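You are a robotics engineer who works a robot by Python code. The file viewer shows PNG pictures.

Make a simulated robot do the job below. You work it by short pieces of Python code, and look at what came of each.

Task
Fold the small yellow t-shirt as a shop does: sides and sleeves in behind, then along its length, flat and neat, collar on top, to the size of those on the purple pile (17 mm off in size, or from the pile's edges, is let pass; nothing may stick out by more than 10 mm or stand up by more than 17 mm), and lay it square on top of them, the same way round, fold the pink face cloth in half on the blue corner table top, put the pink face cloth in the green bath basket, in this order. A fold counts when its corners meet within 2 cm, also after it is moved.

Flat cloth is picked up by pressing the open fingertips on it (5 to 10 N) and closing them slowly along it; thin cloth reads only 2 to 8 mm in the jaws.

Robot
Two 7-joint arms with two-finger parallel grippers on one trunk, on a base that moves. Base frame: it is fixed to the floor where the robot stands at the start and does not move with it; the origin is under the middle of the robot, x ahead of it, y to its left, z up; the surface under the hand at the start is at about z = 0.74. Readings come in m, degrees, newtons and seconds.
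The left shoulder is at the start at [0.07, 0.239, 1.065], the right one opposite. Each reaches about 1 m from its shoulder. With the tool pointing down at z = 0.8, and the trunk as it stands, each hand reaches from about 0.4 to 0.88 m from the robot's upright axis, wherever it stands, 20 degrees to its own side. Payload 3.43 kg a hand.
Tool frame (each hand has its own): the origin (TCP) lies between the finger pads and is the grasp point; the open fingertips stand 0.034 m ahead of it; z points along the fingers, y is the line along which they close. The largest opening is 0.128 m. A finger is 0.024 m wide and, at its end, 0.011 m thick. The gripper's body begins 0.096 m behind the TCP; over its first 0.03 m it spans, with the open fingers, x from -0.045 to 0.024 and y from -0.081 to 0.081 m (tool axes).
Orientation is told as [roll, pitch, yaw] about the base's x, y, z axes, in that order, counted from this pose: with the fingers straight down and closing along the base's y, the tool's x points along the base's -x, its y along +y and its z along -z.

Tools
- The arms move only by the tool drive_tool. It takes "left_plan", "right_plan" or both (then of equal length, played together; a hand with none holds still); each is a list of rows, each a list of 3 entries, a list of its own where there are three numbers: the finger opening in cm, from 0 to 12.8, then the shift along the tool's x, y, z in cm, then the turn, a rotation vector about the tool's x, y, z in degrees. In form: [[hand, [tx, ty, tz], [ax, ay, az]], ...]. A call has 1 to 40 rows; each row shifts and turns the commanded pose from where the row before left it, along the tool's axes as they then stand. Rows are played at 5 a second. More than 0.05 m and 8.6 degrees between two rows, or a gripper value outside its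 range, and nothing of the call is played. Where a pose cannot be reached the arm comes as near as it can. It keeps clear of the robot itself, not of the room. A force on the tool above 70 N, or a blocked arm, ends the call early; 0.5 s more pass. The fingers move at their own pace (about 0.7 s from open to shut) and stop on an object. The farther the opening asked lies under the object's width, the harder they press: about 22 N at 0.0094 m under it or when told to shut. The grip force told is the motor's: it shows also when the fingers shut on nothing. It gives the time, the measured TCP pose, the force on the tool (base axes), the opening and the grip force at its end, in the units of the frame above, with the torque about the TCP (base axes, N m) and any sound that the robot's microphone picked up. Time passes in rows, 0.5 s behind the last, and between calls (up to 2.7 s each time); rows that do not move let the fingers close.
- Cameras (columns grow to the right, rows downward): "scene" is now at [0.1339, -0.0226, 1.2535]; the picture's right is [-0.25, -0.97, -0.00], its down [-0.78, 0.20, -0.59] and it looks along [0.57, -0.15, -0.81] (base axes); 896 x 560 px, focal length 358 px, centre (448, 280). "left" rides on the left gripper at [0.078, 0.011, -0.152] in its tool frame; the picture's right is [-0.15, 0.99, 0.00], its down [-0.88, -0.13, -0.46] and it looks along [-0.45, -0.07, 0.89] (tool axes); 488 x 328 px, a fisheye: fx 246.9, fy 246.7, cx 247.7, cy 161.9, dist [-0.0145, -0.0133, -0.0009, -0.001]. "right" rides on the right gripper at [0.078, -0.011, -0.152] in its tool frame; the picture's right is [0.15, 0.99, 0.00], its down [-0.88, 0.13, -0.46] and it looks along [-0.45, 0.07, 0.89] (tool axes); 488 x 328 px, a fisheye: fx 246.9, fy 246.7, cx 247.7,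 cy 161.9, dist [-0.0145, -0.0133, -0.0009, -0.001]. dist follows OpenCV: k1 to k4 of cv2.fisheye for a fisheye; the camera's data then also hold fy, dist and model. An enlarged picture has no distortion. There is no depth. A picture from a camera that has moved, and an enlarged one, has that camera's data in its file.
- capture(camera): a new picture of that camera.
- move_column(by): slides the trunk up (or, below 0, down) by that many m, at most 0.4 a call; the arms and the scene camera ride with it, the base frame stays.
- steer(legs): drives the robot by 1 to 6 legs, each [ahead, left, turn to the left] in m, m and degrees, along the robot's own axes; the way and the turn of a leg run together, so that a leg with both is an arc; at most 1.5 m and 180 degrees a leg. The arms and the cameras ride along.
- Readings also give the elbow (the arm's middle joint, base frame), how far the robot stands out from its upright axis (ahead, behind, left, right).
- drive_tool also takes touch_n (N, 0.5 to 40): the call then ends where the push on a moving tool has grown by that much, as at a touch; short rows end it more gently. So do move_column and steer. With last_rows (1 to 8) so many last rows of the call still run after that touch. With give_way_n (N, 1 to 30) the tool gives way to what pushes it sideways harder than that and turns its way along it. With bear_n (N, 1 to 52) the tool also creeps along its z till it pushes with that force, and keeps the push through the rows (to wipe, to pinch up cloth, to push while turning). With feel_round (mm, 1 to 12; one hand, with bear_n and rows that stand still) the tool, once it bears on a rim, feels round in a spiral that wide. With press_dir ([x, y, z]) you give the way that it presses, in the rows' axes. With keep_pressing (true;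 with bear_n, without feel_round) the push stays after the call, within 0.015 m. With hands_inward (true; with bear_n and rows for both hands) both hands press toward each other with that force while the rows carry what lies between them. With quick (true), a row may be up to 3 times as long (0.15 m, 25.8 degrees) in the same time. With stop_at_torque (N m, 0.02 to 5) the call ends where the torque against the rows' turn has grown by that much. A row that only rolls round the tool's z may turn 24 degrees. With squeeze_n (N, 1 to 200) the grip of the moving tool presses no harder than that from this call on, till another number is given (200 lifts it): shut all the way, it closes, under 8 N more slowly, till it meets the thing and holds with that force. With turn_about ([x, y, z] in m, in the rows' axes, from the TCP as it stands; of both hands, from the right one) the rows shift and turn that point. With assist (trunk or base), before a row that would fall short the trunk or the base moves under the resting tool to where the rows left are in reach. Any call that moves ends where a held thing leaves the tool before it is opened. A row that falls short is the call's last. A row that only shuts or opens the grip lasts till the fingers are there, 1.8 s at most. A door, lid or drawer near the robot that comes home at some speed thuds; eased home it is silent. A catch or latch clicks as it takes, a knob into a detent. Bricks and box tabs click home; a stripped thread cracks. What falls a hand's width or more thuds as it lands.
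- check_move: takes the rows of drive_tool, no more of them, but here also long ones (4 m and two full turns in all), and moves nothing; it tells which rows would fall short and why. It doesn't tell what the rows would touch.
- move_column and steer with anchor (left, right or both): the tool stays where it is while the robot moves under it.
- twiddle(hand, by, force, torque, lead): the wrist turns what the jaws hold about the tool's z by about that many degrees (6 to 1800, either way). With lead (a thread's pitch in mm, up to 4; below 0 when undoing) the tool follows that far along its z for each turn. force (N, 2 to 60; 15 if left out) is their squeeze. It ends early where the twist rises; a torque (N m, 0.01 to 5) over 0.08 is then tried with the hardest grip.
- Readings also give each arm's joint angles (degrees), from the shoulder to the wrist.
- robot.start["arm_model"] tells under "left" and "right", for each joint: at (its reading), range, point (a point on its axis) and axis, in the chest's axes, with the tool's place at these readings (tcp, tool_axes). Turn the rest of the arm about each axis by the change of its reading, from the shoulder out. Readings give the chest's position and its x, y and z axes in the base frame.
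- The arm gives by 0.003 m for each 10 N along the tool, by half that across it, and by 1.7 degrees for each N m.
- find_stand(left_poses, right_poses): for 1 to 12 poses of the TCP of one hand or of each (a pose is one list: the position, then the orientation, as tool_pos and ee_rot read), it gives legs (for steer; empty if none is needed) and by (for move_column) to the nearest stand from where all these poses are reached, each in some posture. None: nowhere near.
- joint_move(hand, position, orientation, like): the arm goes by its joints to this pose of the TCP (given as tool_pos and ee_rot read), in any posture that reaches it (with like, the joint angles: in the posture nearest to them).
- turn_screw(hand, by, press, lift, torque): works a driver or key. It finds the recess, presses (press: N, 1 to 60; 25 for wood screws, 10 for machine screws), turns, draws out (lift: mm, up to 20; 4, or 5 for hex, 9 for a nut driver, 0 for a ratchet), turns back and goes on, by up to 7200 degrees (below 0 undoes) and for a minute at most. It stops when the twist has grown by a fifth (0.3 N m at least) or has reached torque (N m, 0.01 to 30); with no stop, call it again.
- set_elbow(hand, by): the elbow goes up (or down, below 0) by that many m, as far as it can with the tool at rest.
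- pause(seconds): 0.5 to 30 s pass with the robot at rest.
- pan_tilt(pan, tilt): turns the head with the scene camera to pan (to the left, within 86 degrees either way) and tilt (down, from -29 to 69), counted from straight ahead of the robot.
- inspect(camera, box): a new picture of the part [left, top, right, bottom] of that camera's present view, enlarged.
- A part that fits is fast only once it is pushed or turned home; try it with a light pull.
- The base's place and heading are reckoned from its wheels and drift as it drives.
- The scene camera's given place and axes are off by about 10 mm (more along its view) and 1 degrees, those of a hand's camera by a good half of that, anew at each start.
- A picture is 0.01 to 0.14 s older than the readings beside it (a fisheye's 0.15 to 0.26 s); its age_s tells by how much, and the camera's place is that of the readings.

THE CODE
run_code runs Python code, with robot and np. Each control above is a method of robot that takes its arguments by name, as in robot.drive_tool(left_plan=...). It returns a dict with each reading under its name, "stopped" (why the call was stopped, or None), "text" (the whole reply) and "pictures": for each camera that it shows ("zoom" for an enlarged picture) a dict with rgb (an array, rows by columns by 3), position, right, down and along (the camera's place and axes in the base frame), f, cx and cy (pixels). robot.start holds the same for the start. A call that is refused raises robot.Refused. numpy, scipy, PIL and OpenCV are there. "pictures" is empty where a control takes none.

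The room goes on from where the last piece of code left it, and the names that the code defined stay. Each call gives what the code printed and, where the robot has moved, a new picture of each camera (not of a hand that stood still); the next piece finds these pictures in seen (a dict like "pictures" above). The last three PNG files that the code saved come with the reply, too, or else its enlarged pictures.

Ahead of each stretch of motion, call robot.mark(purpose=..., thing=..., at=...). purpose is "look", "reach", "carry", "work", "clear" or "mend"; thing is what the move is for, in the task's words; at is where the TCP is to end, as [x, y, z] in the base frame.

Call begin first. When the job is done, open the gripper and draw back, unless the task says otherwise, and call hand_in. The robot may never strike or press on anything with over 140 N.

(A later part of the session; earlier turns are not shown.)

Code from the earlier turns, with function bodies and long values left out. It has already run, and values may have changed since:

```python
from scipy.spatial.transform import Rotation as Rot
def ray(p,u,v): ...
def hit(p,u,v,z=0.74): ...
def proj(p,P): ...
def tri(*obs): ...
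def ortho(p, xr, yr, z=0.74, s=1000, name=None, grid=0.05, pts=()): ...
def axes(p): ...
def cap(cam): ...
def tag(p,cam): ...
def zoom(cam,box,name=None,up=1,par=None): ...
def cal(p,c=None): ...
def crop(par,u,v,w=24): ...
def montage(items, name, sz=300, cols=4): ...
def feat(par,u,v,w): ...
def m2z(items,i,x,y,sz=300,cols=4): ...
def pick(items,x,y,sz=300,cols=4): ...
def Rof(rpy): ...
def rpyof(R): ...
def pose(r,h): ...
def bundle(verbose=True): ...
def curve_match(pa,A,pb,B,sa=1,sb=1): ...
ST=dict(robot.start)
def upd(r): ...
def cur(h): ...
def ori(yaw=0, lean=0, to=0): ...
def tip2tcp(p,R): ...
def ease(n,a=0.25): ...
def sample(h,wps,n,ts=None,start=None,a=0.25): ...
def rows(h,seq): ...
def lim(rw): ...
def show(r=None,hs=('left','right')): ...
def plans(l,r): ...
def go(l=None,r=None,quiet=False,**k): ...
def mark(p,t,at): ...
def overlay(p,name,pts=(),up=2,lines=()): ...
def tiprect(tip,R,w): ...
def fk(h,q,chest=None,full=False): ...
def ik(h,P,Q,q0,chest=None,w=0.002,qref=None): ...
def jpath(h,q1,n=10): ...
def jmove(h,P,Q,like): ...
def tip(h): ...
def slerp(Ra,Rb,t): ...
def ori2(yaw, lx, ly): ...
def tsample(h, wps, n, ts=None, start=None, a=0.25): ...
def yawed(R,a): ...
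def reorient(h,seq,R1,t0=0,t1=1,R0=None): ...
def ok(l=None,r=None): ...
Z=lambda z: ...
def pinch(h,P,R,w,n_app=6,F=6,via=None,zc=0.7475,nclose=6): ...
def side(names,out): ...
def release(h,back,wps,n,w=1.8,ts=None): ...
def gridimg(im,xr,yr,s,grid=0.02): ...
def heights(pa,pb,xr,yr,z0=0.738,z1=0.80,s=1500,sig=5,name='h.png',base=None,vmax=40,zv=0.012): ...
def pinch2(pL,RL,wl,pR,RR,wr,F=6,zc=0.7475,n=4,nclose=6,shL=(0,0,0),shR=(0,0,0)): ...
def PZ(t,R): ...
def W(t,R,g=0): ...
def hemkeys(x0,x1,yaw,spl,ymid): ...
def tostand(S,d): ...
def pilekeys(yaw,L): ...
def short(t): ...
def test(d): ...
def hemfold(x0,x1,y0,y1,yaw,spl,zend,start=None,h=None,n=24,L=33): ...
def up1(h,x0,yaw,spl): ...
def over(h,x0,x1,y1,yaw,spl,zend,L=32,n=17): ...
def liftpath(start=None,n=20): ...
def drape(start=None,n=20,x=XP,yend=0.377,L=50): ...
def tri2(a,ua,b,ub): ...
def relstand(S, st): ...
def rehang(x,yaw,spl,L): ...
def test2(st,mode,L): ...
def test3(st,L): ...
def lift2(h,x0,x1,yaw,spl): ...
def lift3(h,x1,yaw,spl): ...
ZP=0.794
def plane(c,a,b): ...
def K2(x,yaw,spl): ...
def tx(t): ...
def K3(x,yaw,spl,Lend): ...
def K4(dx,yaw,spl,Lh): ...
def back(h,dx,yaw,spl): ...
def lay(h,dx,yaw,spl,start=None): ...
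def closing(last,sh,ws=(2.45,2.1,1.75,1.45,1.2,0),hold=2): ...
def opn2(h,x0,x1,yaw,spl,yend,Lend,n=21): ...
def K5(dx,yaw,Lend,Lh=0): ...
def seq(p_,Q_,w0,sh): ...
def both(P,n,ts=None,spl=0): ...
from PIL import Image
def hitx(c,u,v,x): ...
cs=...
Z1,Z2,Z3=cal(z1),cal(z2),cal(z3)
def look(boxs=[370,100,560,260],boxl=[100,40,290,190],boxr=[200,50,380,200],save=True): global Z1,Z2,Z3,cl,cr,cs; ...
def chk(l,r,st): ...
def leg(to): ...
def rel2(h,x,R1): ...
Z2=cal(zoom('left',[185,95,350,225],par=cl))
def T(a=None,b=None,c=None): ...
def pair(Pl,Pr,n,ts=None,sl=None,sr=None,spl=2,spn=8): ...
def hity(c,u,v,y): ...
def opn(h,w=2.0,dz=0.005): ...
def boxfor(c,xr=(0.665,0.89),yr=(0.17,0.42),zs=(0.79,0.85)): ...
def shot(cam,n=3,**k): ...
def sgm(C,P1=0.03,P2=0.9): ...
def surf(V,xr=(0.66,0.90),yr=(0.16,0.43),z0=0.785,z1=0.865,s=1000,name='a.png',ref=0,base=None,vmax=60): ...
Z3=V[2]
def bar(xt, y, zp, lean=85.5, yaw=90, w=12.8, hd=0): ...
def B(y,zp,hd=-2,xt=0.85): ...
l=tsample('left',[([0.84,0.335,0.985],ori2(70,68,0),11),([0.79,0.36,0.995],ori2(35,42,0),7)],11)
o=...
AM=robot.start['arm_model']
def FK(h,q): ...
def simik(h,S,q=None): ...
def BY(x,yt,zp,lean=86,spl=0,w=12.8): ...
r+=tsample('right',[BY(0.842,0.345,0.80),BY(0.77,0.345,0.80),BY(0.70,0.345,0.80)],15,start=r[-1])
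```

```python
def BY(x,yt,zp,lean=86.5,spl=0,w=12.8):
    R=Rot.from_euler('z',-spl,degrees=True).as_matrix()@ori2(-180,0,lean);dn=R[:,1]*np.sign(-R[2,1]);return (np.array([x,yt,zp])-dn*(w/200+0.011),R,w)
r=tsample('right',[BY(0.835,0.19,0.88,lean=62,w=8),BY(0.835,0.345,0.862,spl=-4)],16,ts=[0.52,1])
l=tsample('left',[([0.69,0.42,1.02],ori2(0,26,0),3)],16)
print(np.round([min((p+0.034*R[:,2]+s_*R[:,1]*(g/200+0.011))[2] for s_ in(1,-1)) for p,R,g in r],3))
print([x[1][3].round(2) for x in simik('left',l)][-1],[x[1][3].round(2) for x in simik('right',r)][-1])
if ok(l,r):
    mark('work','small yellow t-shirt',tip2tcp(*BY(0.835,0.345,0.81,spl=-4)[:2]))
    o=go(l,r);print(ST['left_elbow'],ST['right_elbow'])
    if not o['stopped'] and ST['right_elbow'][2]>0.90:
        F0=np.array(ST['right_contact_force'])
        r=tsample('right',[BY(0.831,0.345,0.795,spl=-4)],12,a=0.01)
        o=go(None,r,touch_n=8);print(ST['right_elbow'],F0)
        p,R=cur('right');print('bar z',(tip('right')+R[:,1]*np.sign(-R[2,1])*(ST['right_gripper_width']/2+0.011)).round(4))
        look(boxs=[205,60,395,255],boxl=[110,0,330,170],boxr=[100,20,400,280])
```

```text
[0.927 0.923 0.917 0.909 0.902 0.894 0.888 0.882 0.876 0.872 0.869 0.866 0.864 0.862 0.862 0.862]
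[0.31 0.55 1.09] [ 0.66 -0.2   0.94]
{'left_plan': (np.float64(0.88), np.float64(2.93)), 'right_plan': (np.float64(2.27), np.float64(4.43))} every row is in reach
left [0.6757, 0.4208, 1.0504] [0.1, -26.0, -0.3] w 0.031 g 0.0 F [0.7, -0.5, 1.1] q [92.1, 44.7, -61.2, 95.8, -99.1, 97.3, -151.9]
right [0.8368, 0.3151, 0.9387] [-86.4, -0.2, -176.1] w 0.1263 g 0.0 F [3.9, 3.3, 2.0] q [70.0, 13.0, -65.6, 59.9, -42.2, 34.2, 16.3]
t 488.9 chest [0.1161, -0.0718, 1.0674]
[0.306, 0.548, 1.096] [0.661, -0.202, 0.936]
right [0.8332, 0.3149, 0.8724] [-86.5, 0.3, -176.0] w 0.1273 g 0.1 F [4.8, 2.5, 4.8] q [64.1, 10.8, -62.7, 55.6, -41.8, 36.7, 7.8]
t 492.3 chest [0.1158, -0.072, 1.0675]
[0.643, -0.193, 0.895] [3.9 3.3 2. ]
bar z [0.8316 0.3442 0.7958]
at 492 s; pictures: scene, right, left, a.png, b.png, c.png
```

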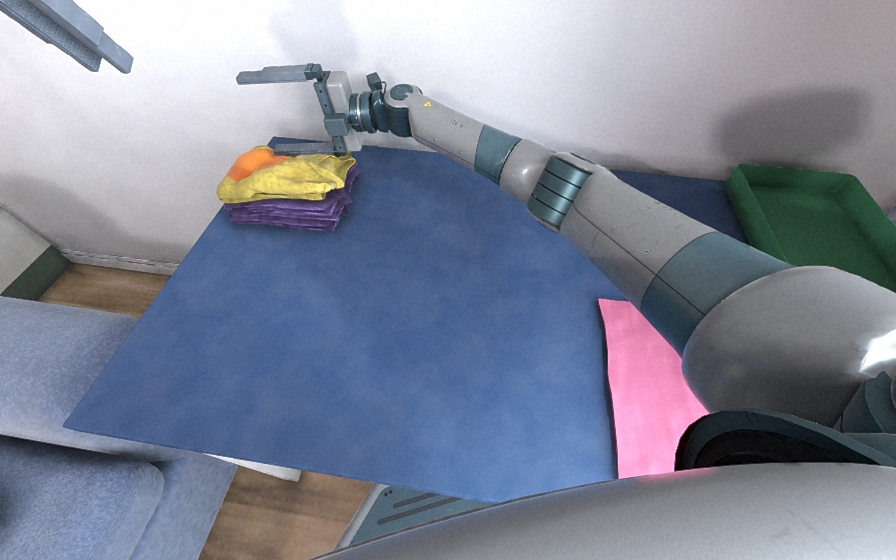

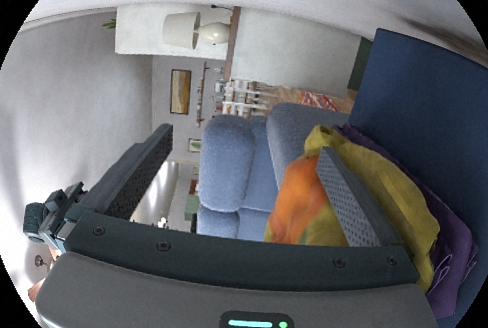

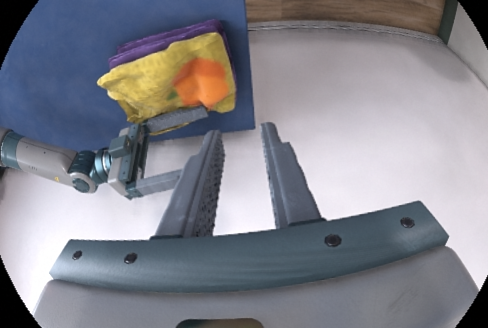

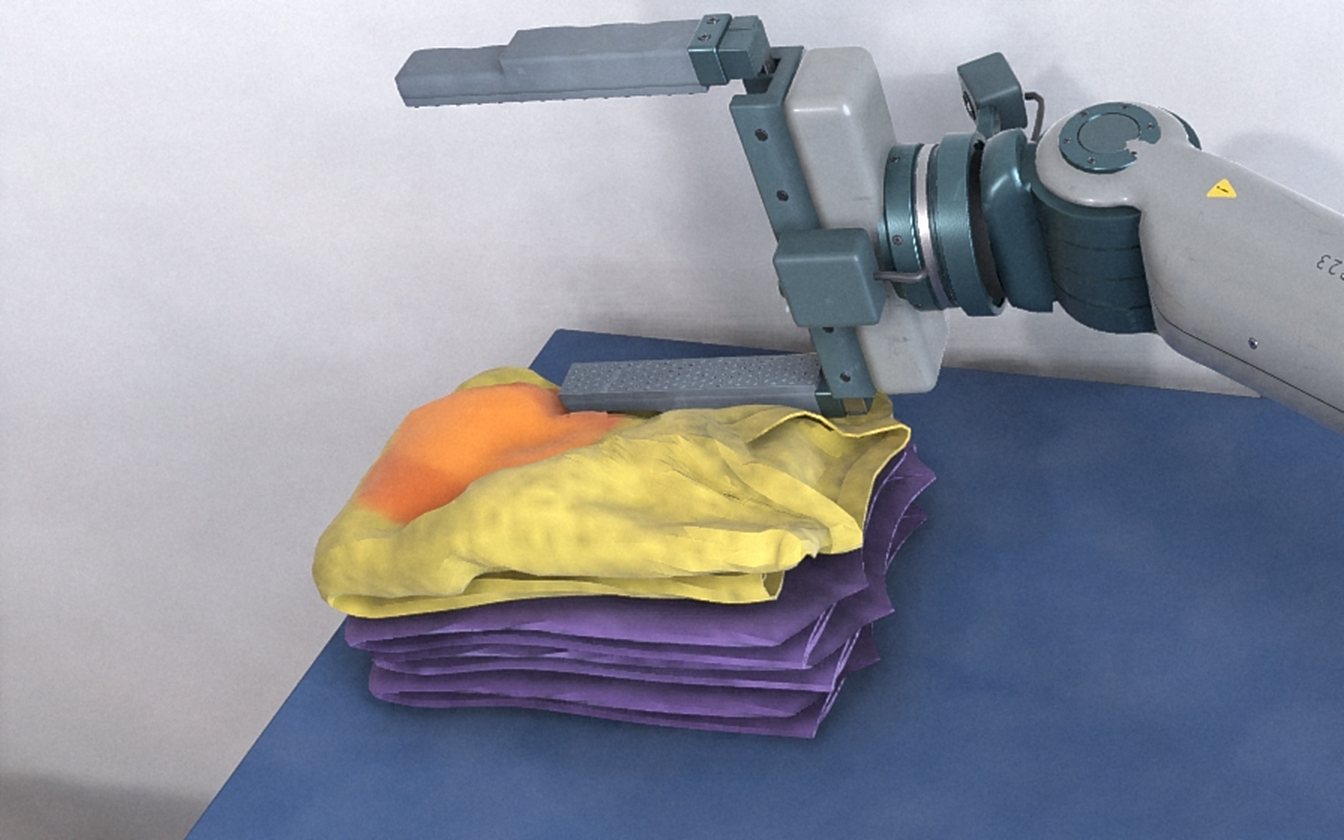

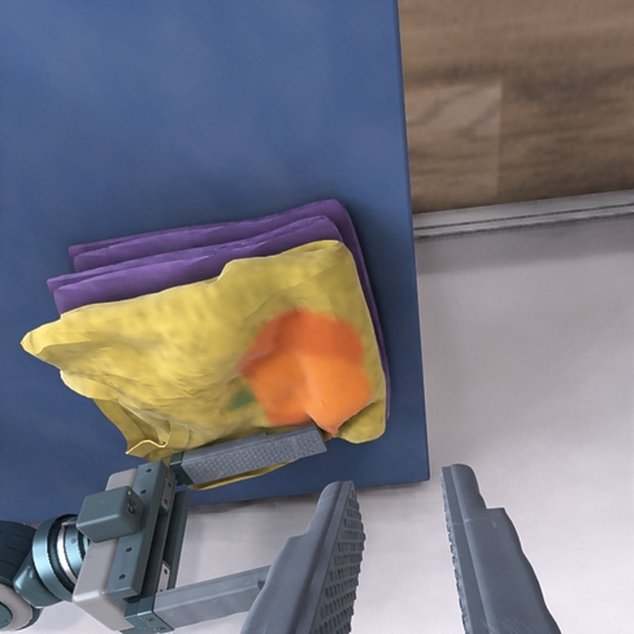

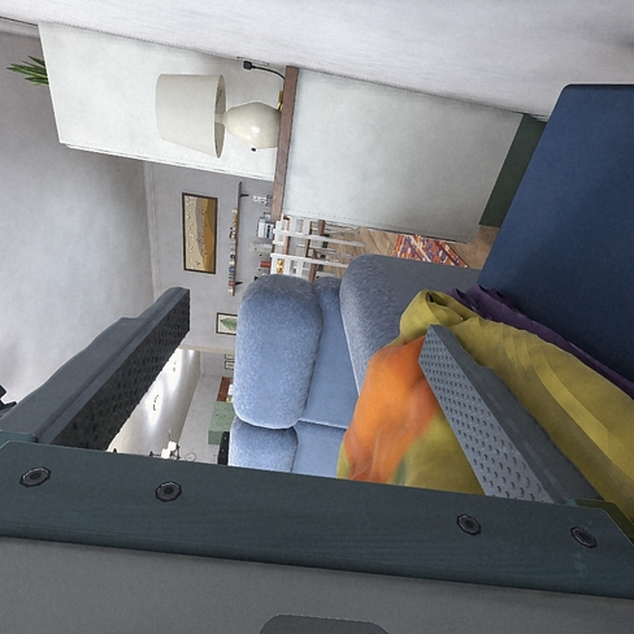

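```python
r=tsample('right',[BY(0.831,0.343,0.85,spl=-4),BY(0.77,0.335,0.875,spl=-6),BY(0.703,0.345,0.865,spl=-6)],13,ts=[0.35,0.68,1])
print([(x[0].round(0),x[1][3].round(2)) for x in simik('right',r)][-1])
if ok(None,r):
    mark('work','small yellow t-shirt',tip2tcp(*BY(0.703,0.345,0.80,spl=-6)[:2]))
    o=go(None,r);print(ST['right_elbow'])
    look(boxs=[205,60,395,255],boxl=[110,0,330,170],boxr=[100,0,488,280])
```

```text
(array([ 72.,  20., -79.,  88., -48.,  13.,  31.]), array([ 0.67, -0.25,  0.95]))
{'right_plan': (np.float64(2.31), np.float64(0.57))} every row is in reach
right [0.706, 0.3156, 0.9418] [-86.4, 0.0, -173.9] w 0.128 g 0.1 F [3.5, 3.1, 1.7] q [73.1, 20.5, -80.6, 88.4, -47.6, 11.8, 31.4]
t 495.5 chest [0.1159, -0.0719, 1.0675]
[0.672, -0.255, 0.953]
at 495 s; pictures: scene, right, a.png, b.png, c.png
```

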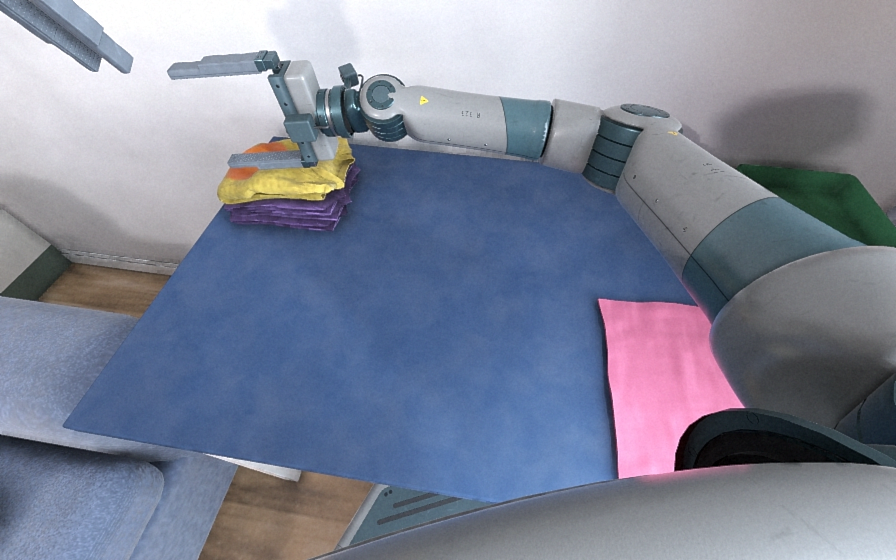

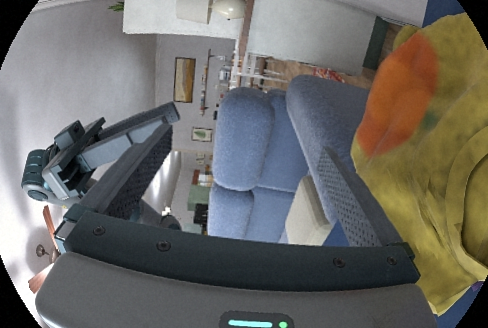

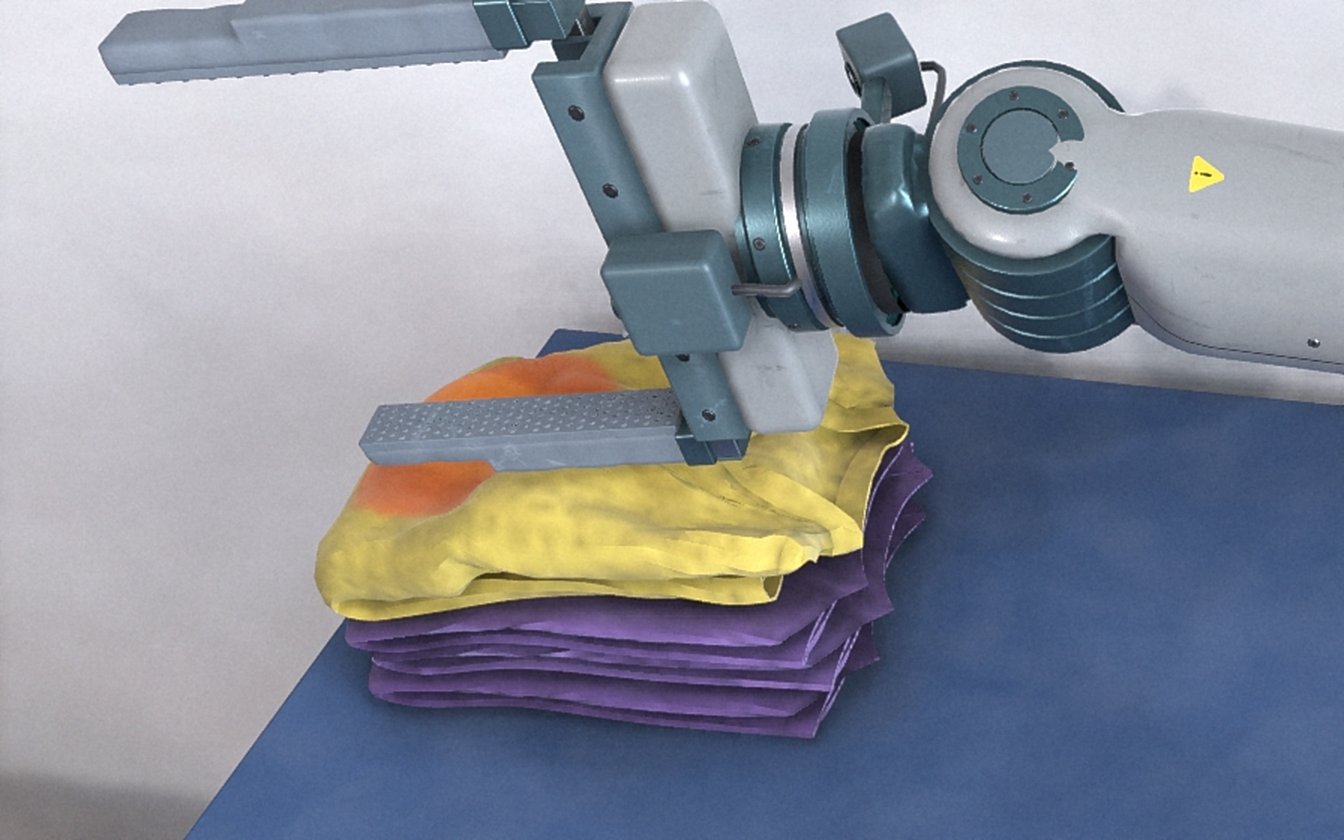

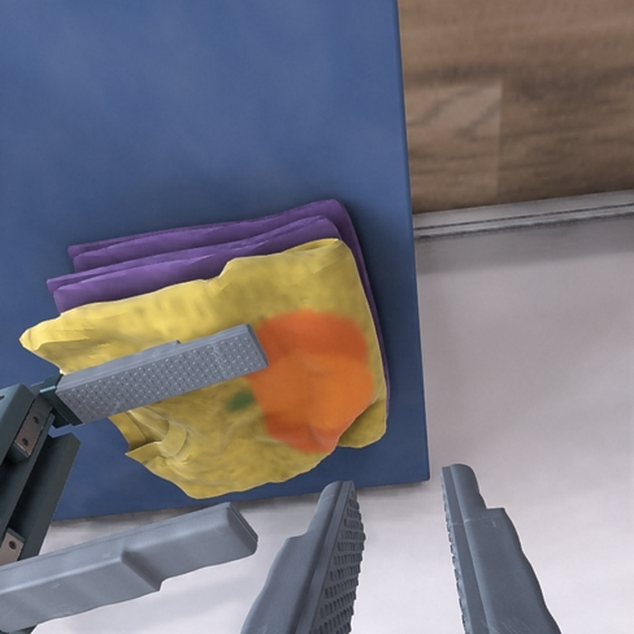

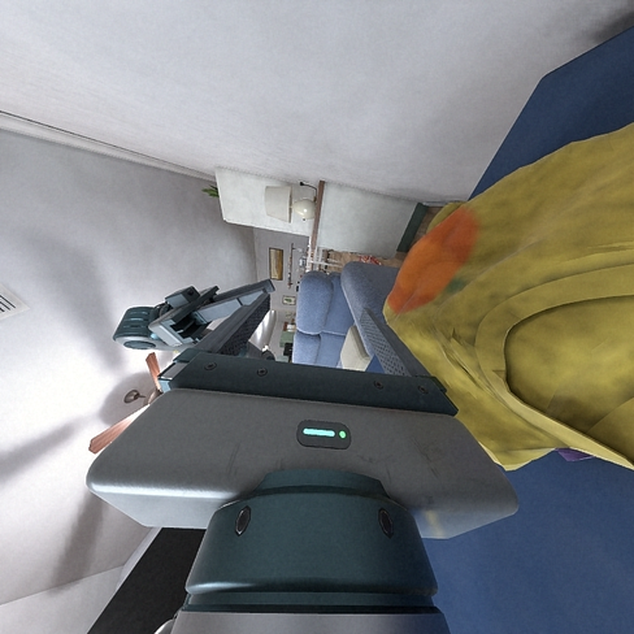

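```python
r=tsample('right',[BY(0.706,0.345,0.793,spl=-5)],9)
r+=[r[-1]]*2
r+=tsample('right',[BY(0.708,0.343,0.845,spl=-5),BY(0.755,0.325,0.872,spl=-5)],9,start=r[-1])
if ok(None,r):
    o=go(None,r);print(ST['right_elbow'])
    look(boxs=[205,60,395,255],boxl=[100,0,260,150],boxr=[250,0,488,328])
```

```text
{'right_plan': (np.float64(1.68), np.float64(0.15))} every row is in reach
right [0.7578, 0.2961, 0.9491] [-86.7, 0.1, -174.8] w 0.128 g 0.0 F [3.4, 3.1, 1.3] q [70.8, 21.1, -73.8, 81.7, -45.2, 20.4, 26.3]
t 499.9 chest [0.116, -0.072, 1.0675]
[0.669, -0.261, 0.942]
at 500 s; pictures: scene, right, a.png, b.png, c.png
```

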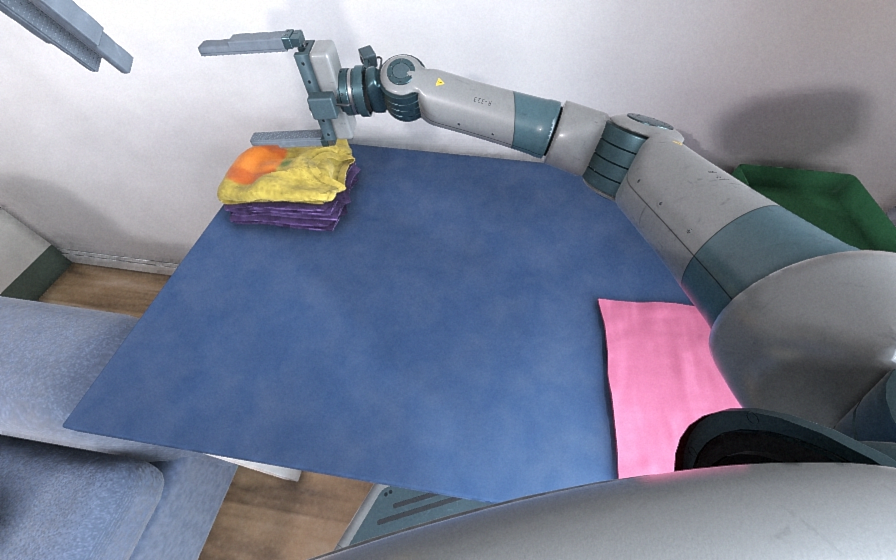

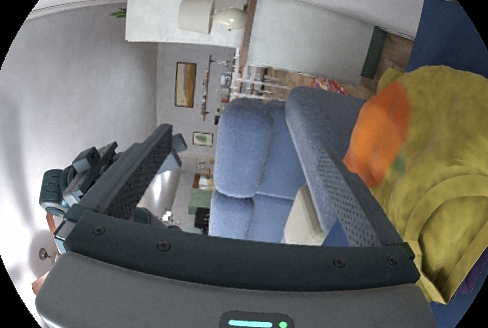

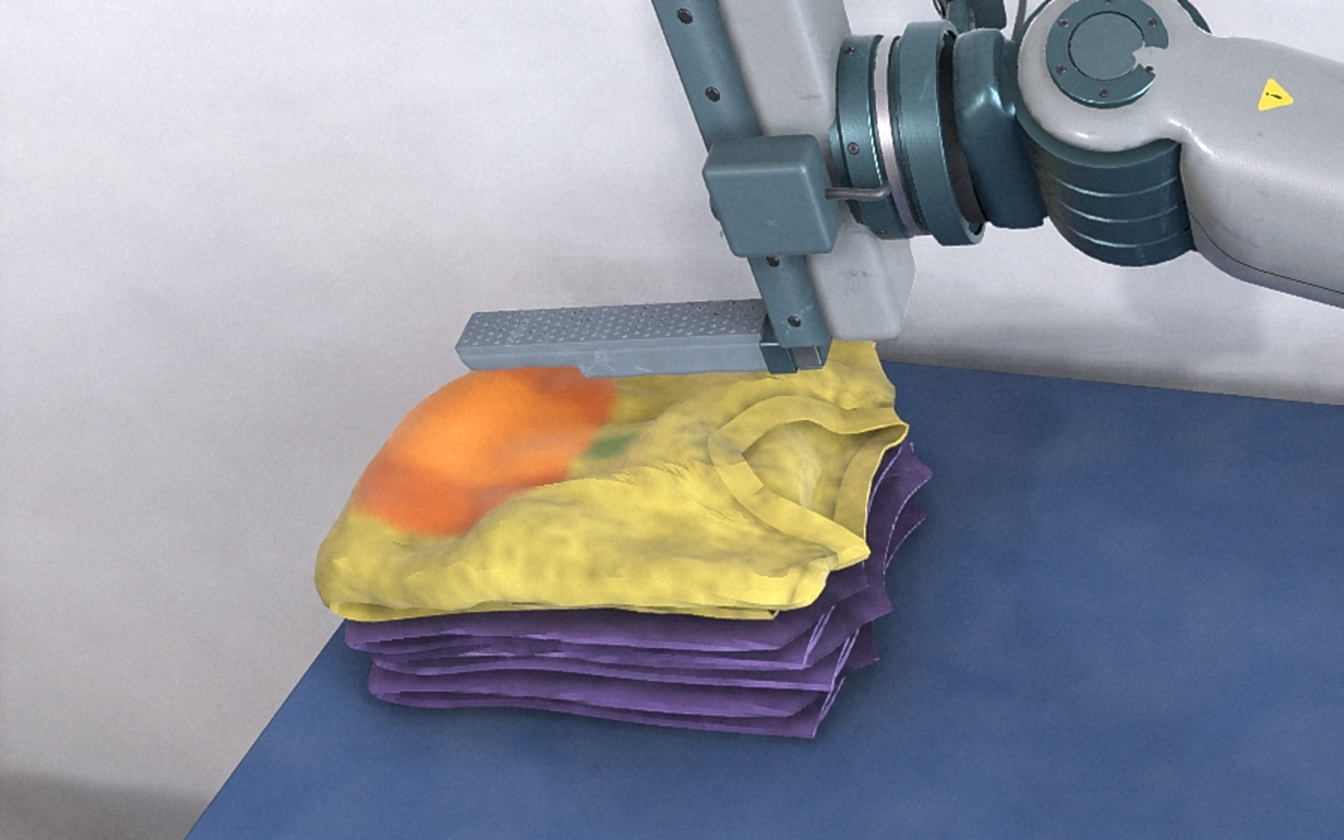

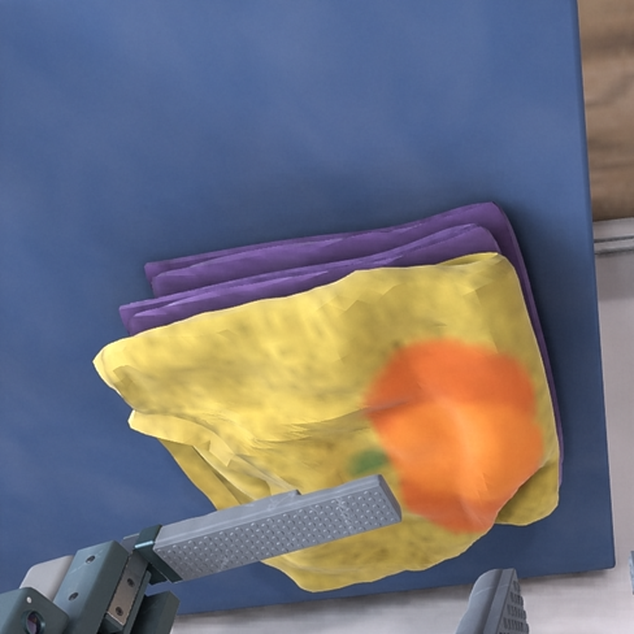

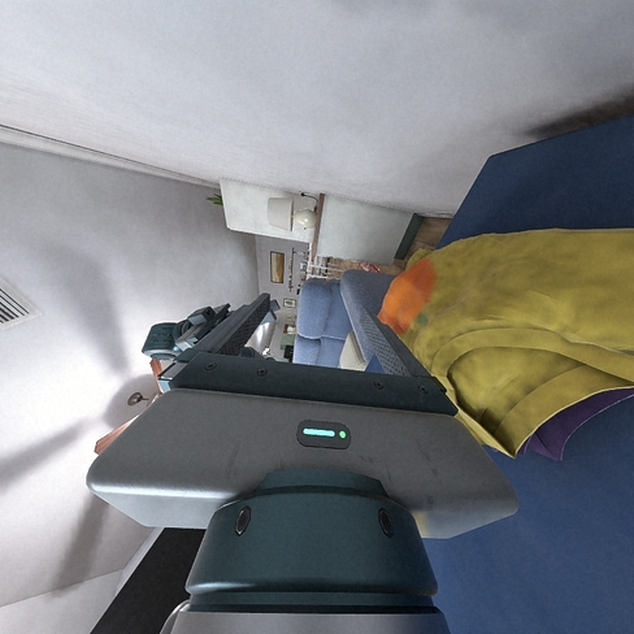

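```python
V=[shot('left'),shot('scene')]
H,cf,m=surf(V,z0=0.78,z1=0.85,vmax=50)
H1,cf1=heights(cal(zoom('scene',boxfor(cs),par=cs)),Z2,(0.66,0.90),(0.16,0.43),0.775,0.86,name='b.png',base=ZP,vmax=50,zv=0.015)
```

```text
height pct 5/25/50/75/95/99.5 [-17.   0.  20.  28.  40.  59.] cover 41068
at 500 s; pictures: a.png, b.png
```

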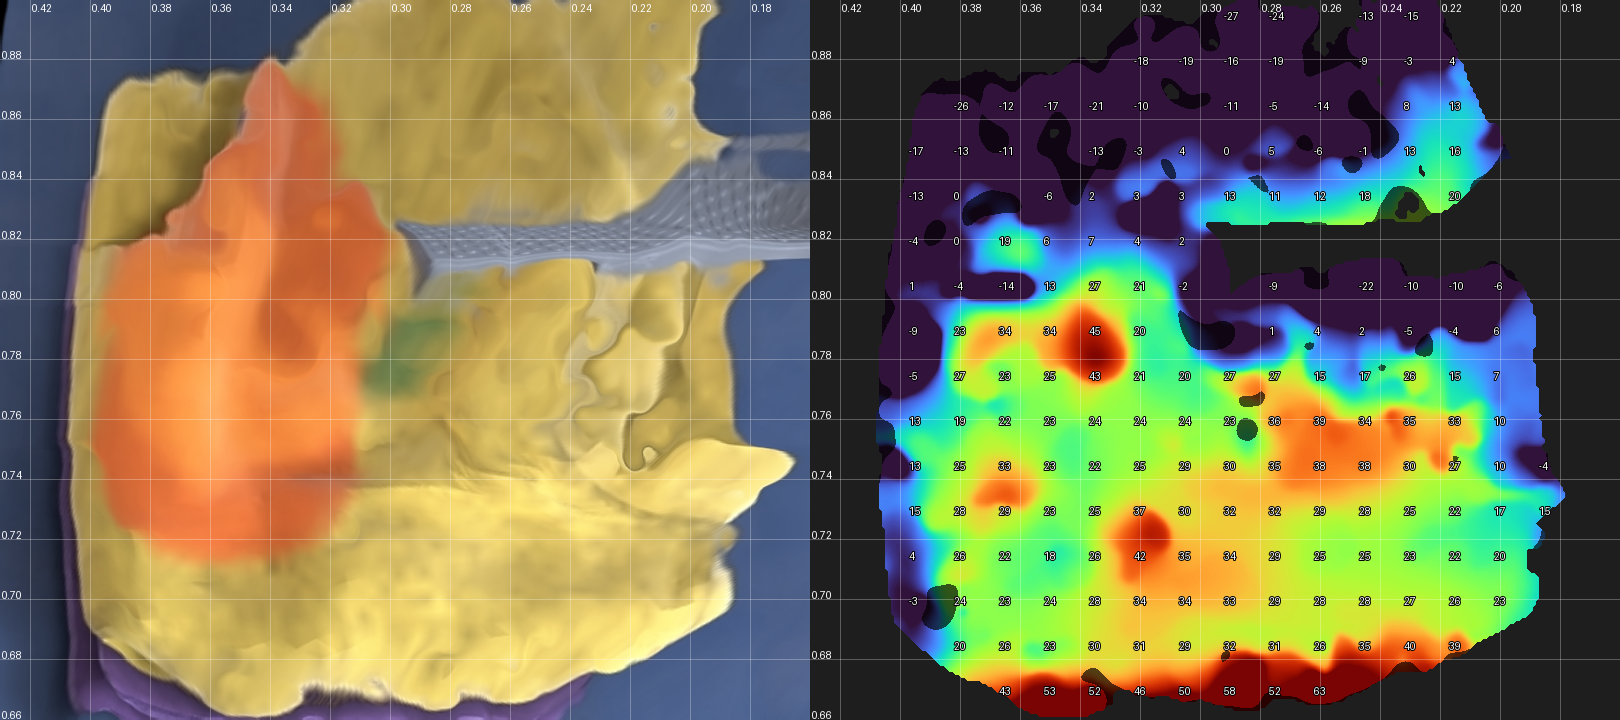

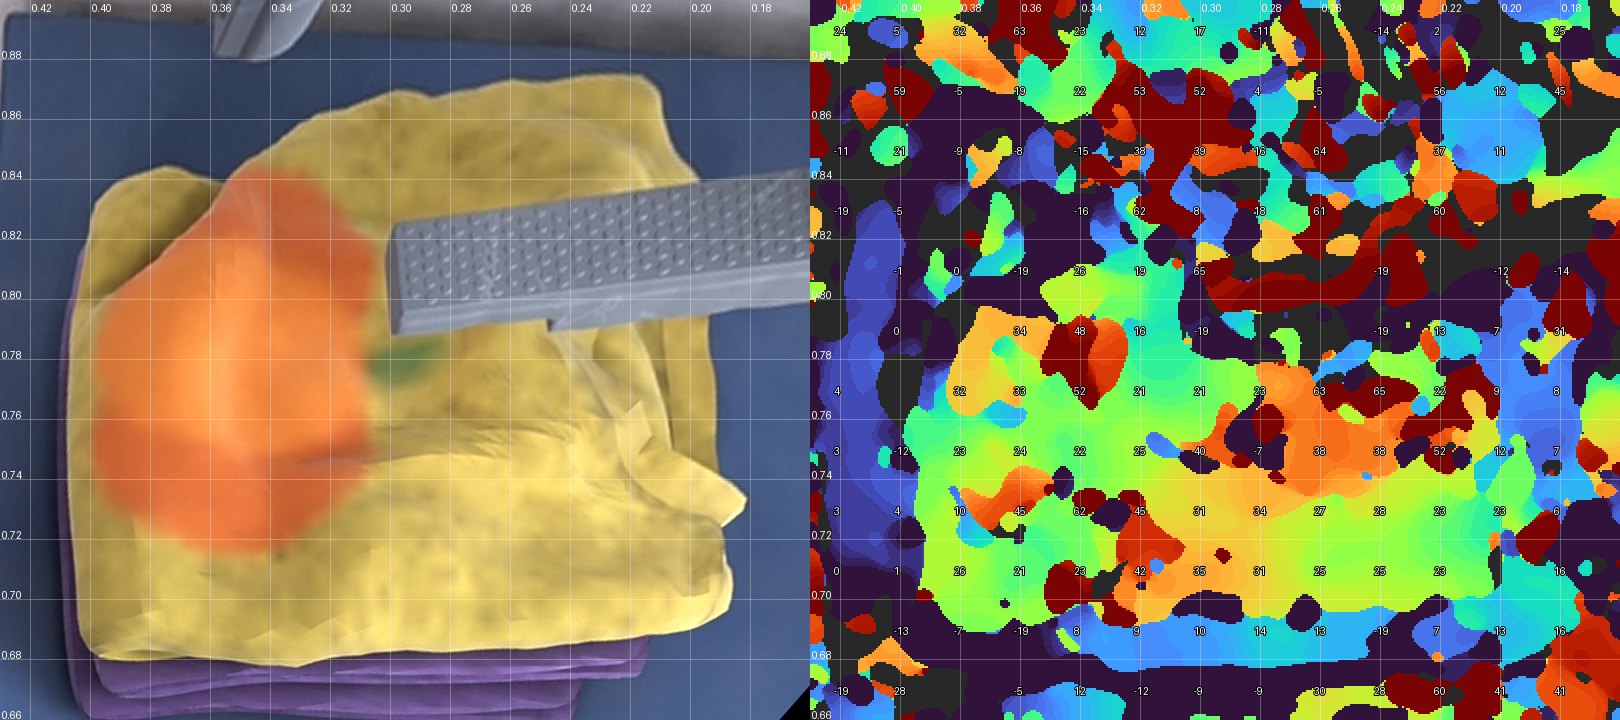

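```python
r=tsample('right',[BY(0.742,0.345,0.845,spl=-3),BY(0.741,0.348,0.792,spl=-3)],10,ts=[0.35,1])
r+=[r[-1]]*2
r+=tsample('right',[BY(0.743,0.35,0.835,spl=-3),BY(0.764,0.37,0.853,spl=-1),BY(0.786,0.385,0.835,spl=1),BY(0.787,0.385,0.795,spl=1)],15,ts=[0.28,0.48,0.68,1],start=r[-1])
r+=[r[-1]]*2
print([(x[0].round(0),x[1][3].round(2)) for x in simik('right',r)][-1])
if ok(None,r):
    mark('work','small yellow t-shirt',r[-1][0])
    o=go(None,r);print(ST['right_elbow'])
    if not o['stopped']:
        r=tsample('right',[BY(0.787,0.38,0.85,spl=1),([0.80,0.26,0.965],ori2(-180,2,55),10),([0.815,0.16,0.96],ori2(-180,2,28),8)],17,ts=[0.25,0.62,1])
        print(np.round([min((p+0.034*R[:,2]+s_*R[:,1]*(g/200+0.011))[2] for s_ in(1,-1)) for p,R,g in r],3))
        if ok(None,r):
            mark('clear','small yellow t-shirt',r[-1][0])
            o=go(None,r)
            look(boxs=[205,95,395,255],boxl=[100,0,260,150],boxr=[130,30,310,220])
```

```text
(array([ 64.,  10., -69.,  66., -47.,  20.,  17.]), array([ 0.64, -0.19,  0.89]))
{'right_plan': (np.float64(1.56), np.float64(0.81))} every row is in reach
right [0.7866, 0.3561, 0.8722] [-86.2, -0.3, 178.9] w 0.1275 g 0.0 F [3.0, 2.2, 3.9] q [64.5, 10.8, -70.7, 66.9, -46.6, 18.8, 18.1]
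t 505.9 chest [0.1157, -0.0718, 1.0675]
[0.642, -0.191, 0.894]
[0.8   0.809 0.822 0.837 0.85  0.864 0.879 0.893 0.905 0.914 0.919 0.924 0.928 0.932 0.934 0.935 0.936]
{'right_plan': (np.float64(3.13), np.float64(6.12))} every row is in reach
right [0.8135, 0.143, 0.9895] [-28.3, 1.7, 179.0] w 0.08 g 0.0 F [1.5, 1.3, 0.3] q [119.8, 20.0, -122.4, 78.8, -46.2, 50.4, 62.0]
t 509.7 chest [0.116, -0.0721, 1.0686]
at 510 s; pictures: scene, right, a.png, b.png, c.png
```

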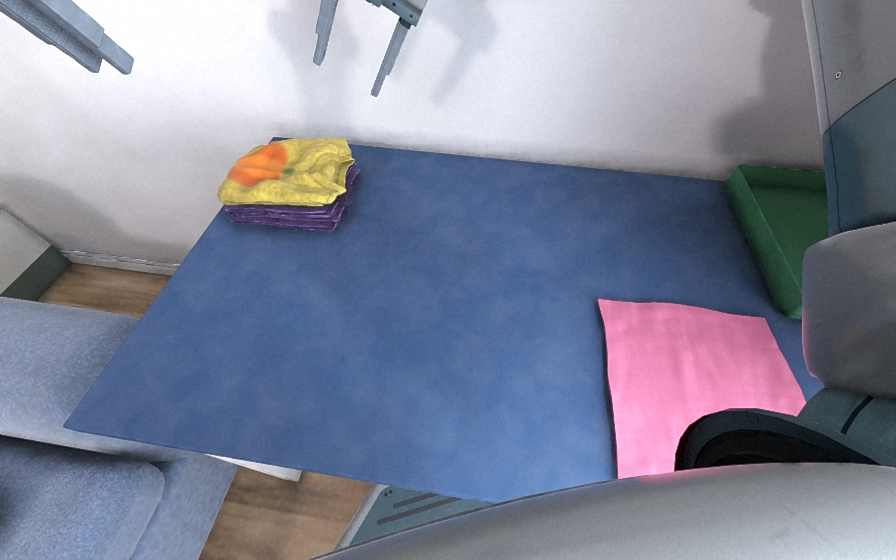

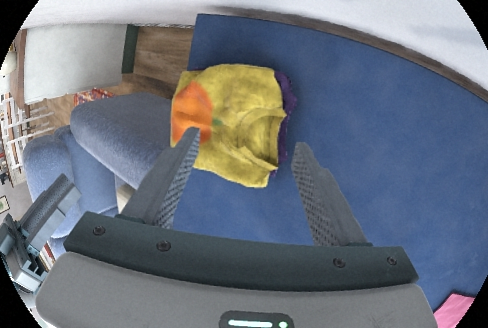

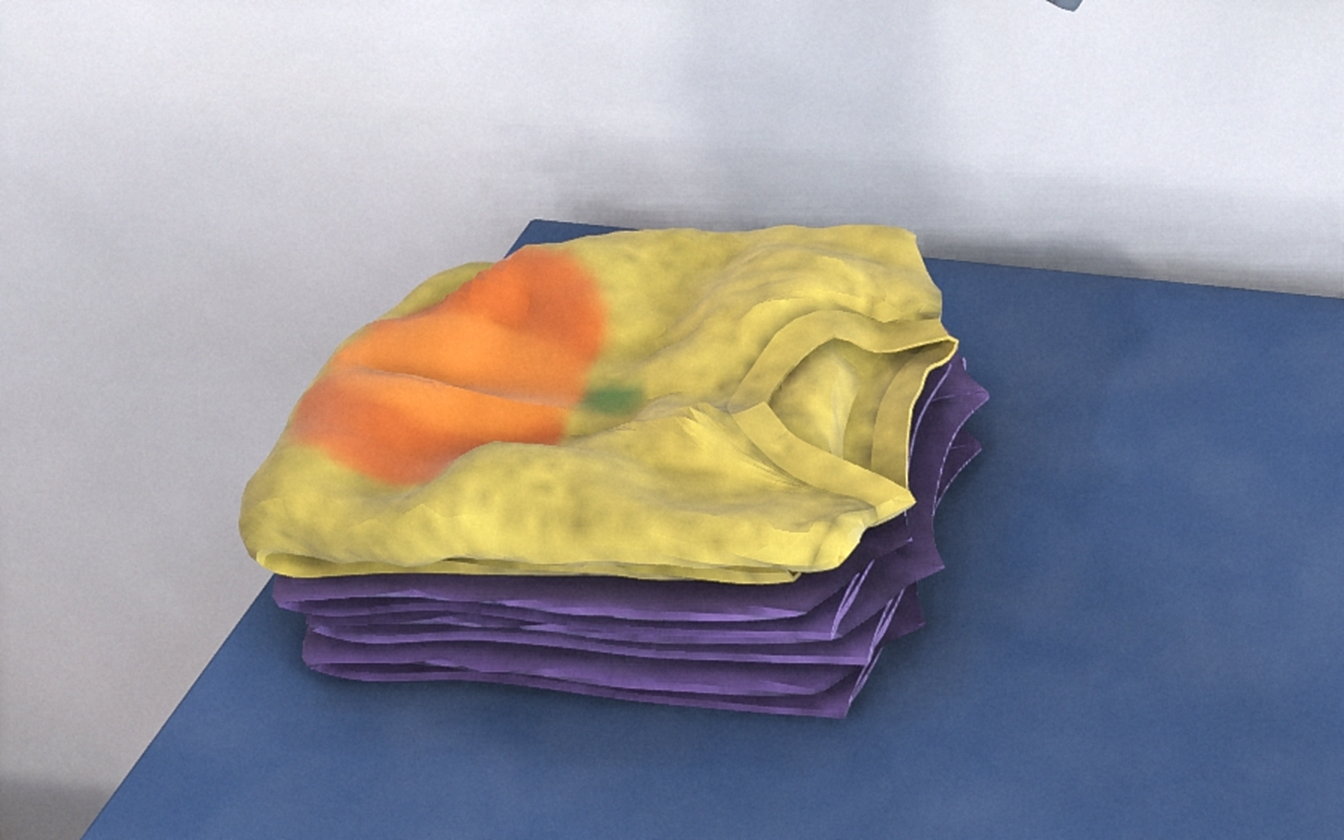

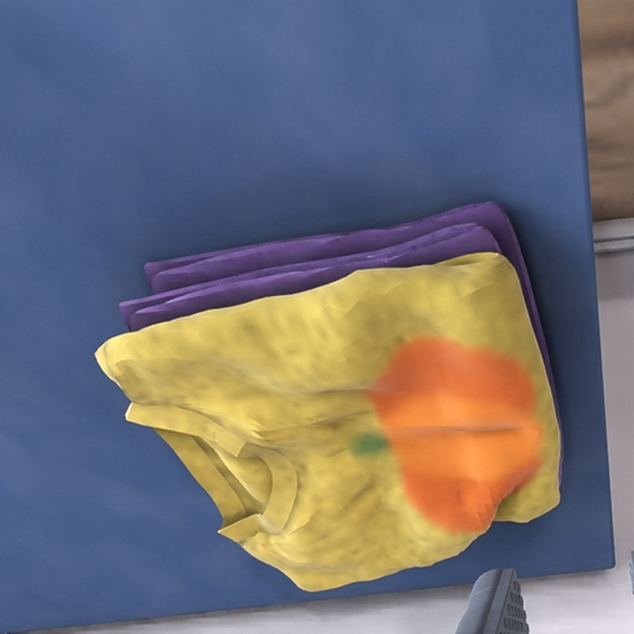

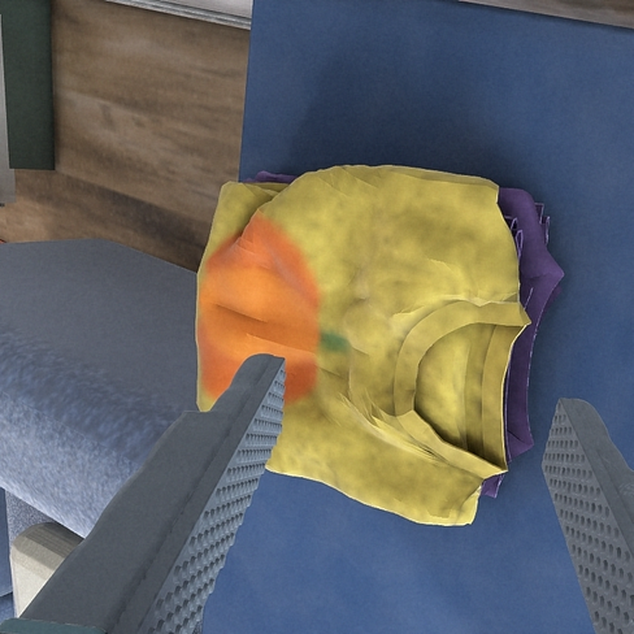

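```python
V=[shot('right'),shot('scene'),shot('left')]
H,cf,m=surf(V,z0=0.79,z1=0.845,vmax=50)
xr,yr=(0.66,0.90),(0.16,0.43)
u8=lambda a:np.clip(a,0,255).astype(np.uint8)
A=gridimg(u8(ortho(V[0],xr,yr,0.808,3000)),xr,yr,3000);Bm=gridimg(u8(ortho(V[2],xr,yr,0.805,3000)),xr,yr,3000)
M=Image.new('RGB',(A.width*2,A.height));M.paste(A,(0,0));M.paste(Bm,(A.width,0));M.save('b.png')
def T3(a=None,b=None,c=None):
    ob=[]
    if a: ob.append((Z1,a[0]/1.5,a[1]/1.5))
    if b: ob.append((Z2,b[0]/1.3,b[1]/1.3))
    if c: ob.append((Z3,c[0]/1.3,c[1]/1.3))
    X,e=tri(*ob);return X.round(4),e
print('far tip',T3((957,342),(219,531),(530,321)))
print('near tip',T3((914,502),(126,416),(507,471)))
print('near shoulder',T3((843,562),(96,355),(473,522)))
print('far shoulder',T3((914,232),(305,589),(498,184)))
print('purple low corner',T3((846,717),(145,263)))
print('purple 2nd corner',T3((866,663),(120,304)))
print('purple far tip 3',T3((981,450),None,(565,276)),'2',T3((988,397),None,(565,276)))
print('purple fold corner low',T3((305,665),(495,203)),'top',T3((275,598),(487,224)))
print('yellow fold corner',T3((262,565),(500,254)))
print('neck kink',T3((765,403),(244,455),(397,417)))
```

```text
height pct 5/25/50/75/95/99.5 [-2. 10. 15. 20. 31. 49.] cover 33969
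far tip (array([0.8149, 0.1808, 0.8025]), [0.0014, 0.0003, 0.0016])
near tip (array([0.731 , 0.1762, 0.7997]), [0.0015, 0.0008, 0.0019])
near shoulder (array([0.6947, 0.1886, 0.8046]), [0.0028, 0.001, 0.0026])
far shoulder (array([0.8743, 0.2105, 0.8059]), [0.0025, 0.0008, 0.0021])
purple low corner (array([0.6811, 0.2031, 0.7419]), [0.0, 0.0])
purple 2nd corner (array([0.6887, 0.1916, 0.7644]), [0.0015, 0.0015])
purple far tip 3 (array([0.8299, 0.1867, 0.7394]), [0.0026, 0.0026]) 2 (array([0.8336, 0.1802, 0.7629]), [0.0025, 0.0025])
purple fold corner low (array([0.6794, 0.3959, 0.7522]), [0.0009, 0.0009]) top (array([0.679 , 0.3919, 0.7832]), [0.0011, 0.0011])
yellow fold corner (array([0.6888, 0.3962, 0.7905]), [0.0003, 0.0003])
neck kink (array([0.7524, 0.2344, 0.8208]), [0.0034, 0.0027, 0.0029])
at 510 s; pictures: a.png, b.png
```

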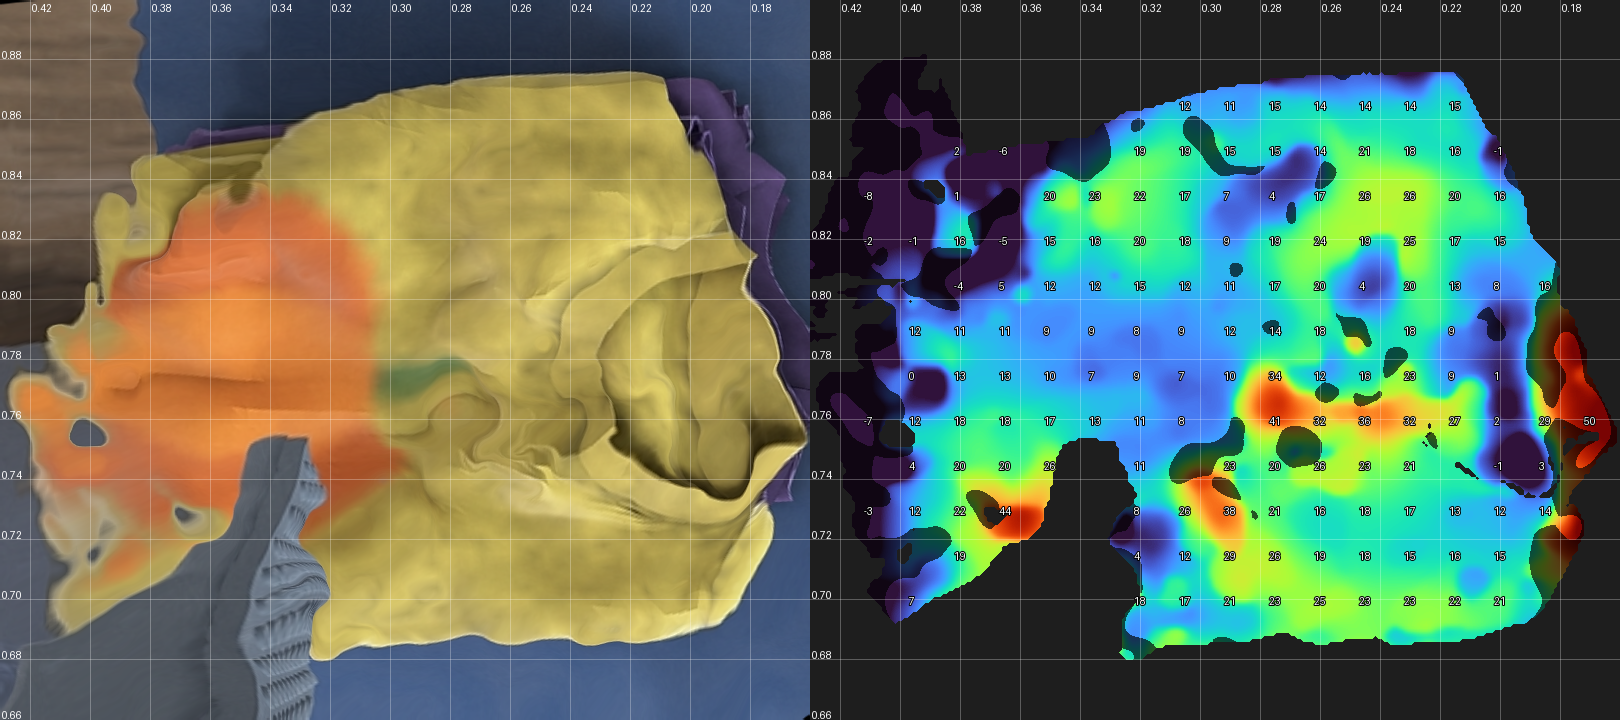

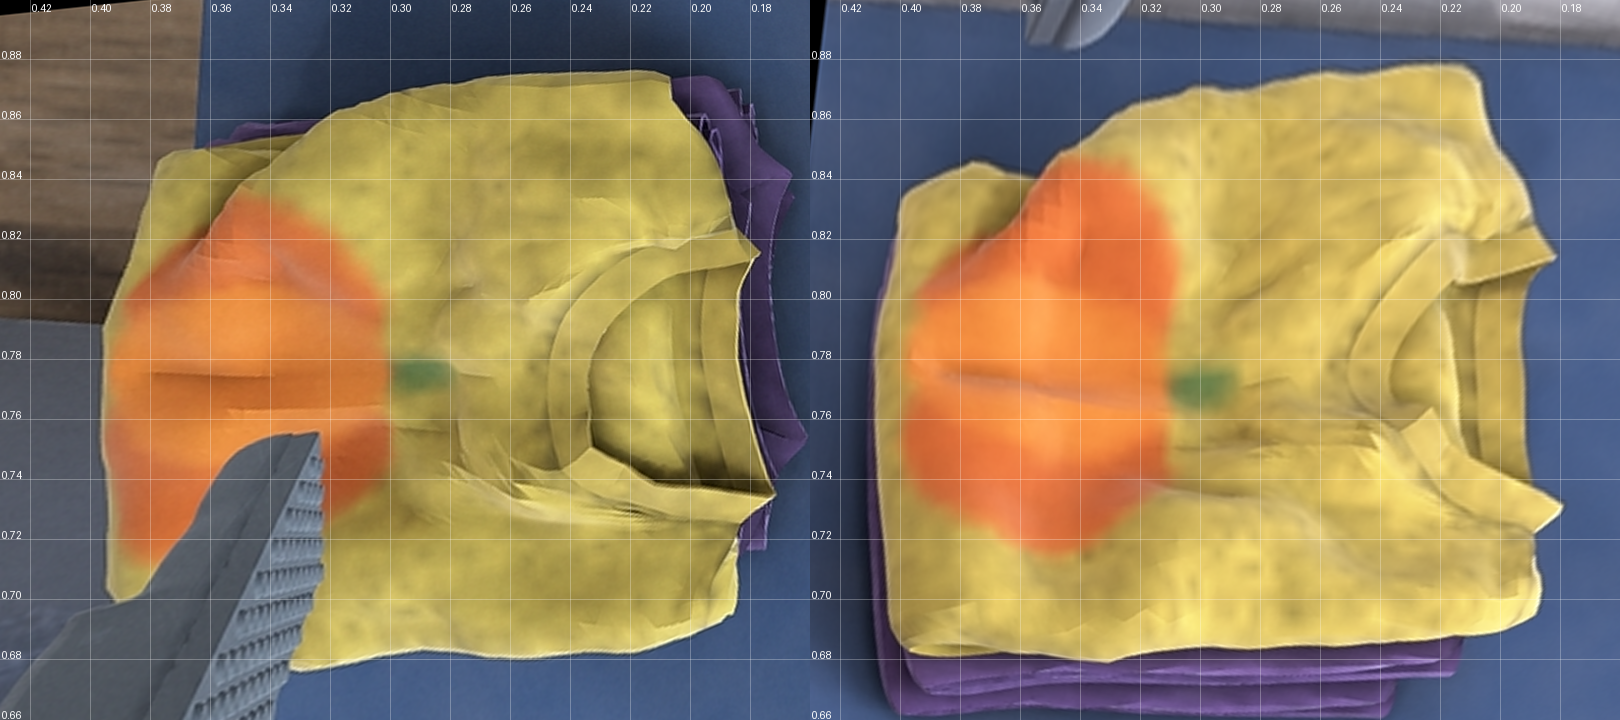

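```python
V=[shot('right',n=6),shot('scene',n=6),shot('left',n=6)]
Ha,ca,ma=surf([V[2],V[1]],z0=0.795,z1=0.835,vmax=40,name='a.png')
Hb,cb,mb=surf([V[0],V[2]],z0=0.795,z1=0.835,vmax=40,name='b.png')
z=cal(zoom('scene',[212,130,368,240],'c.png',up=2,par=cs))
```

```text
height pct 5/25/50/75/95/99.5 [-0. 11. 17. 23. 30. 42.] cover 41875
height pct 5/25/50/75/95/99.5 [-0.  8. 14. 19. 26. 34.] cover 35331
at 510 s; pictures: a.png, b.png, c.png
```

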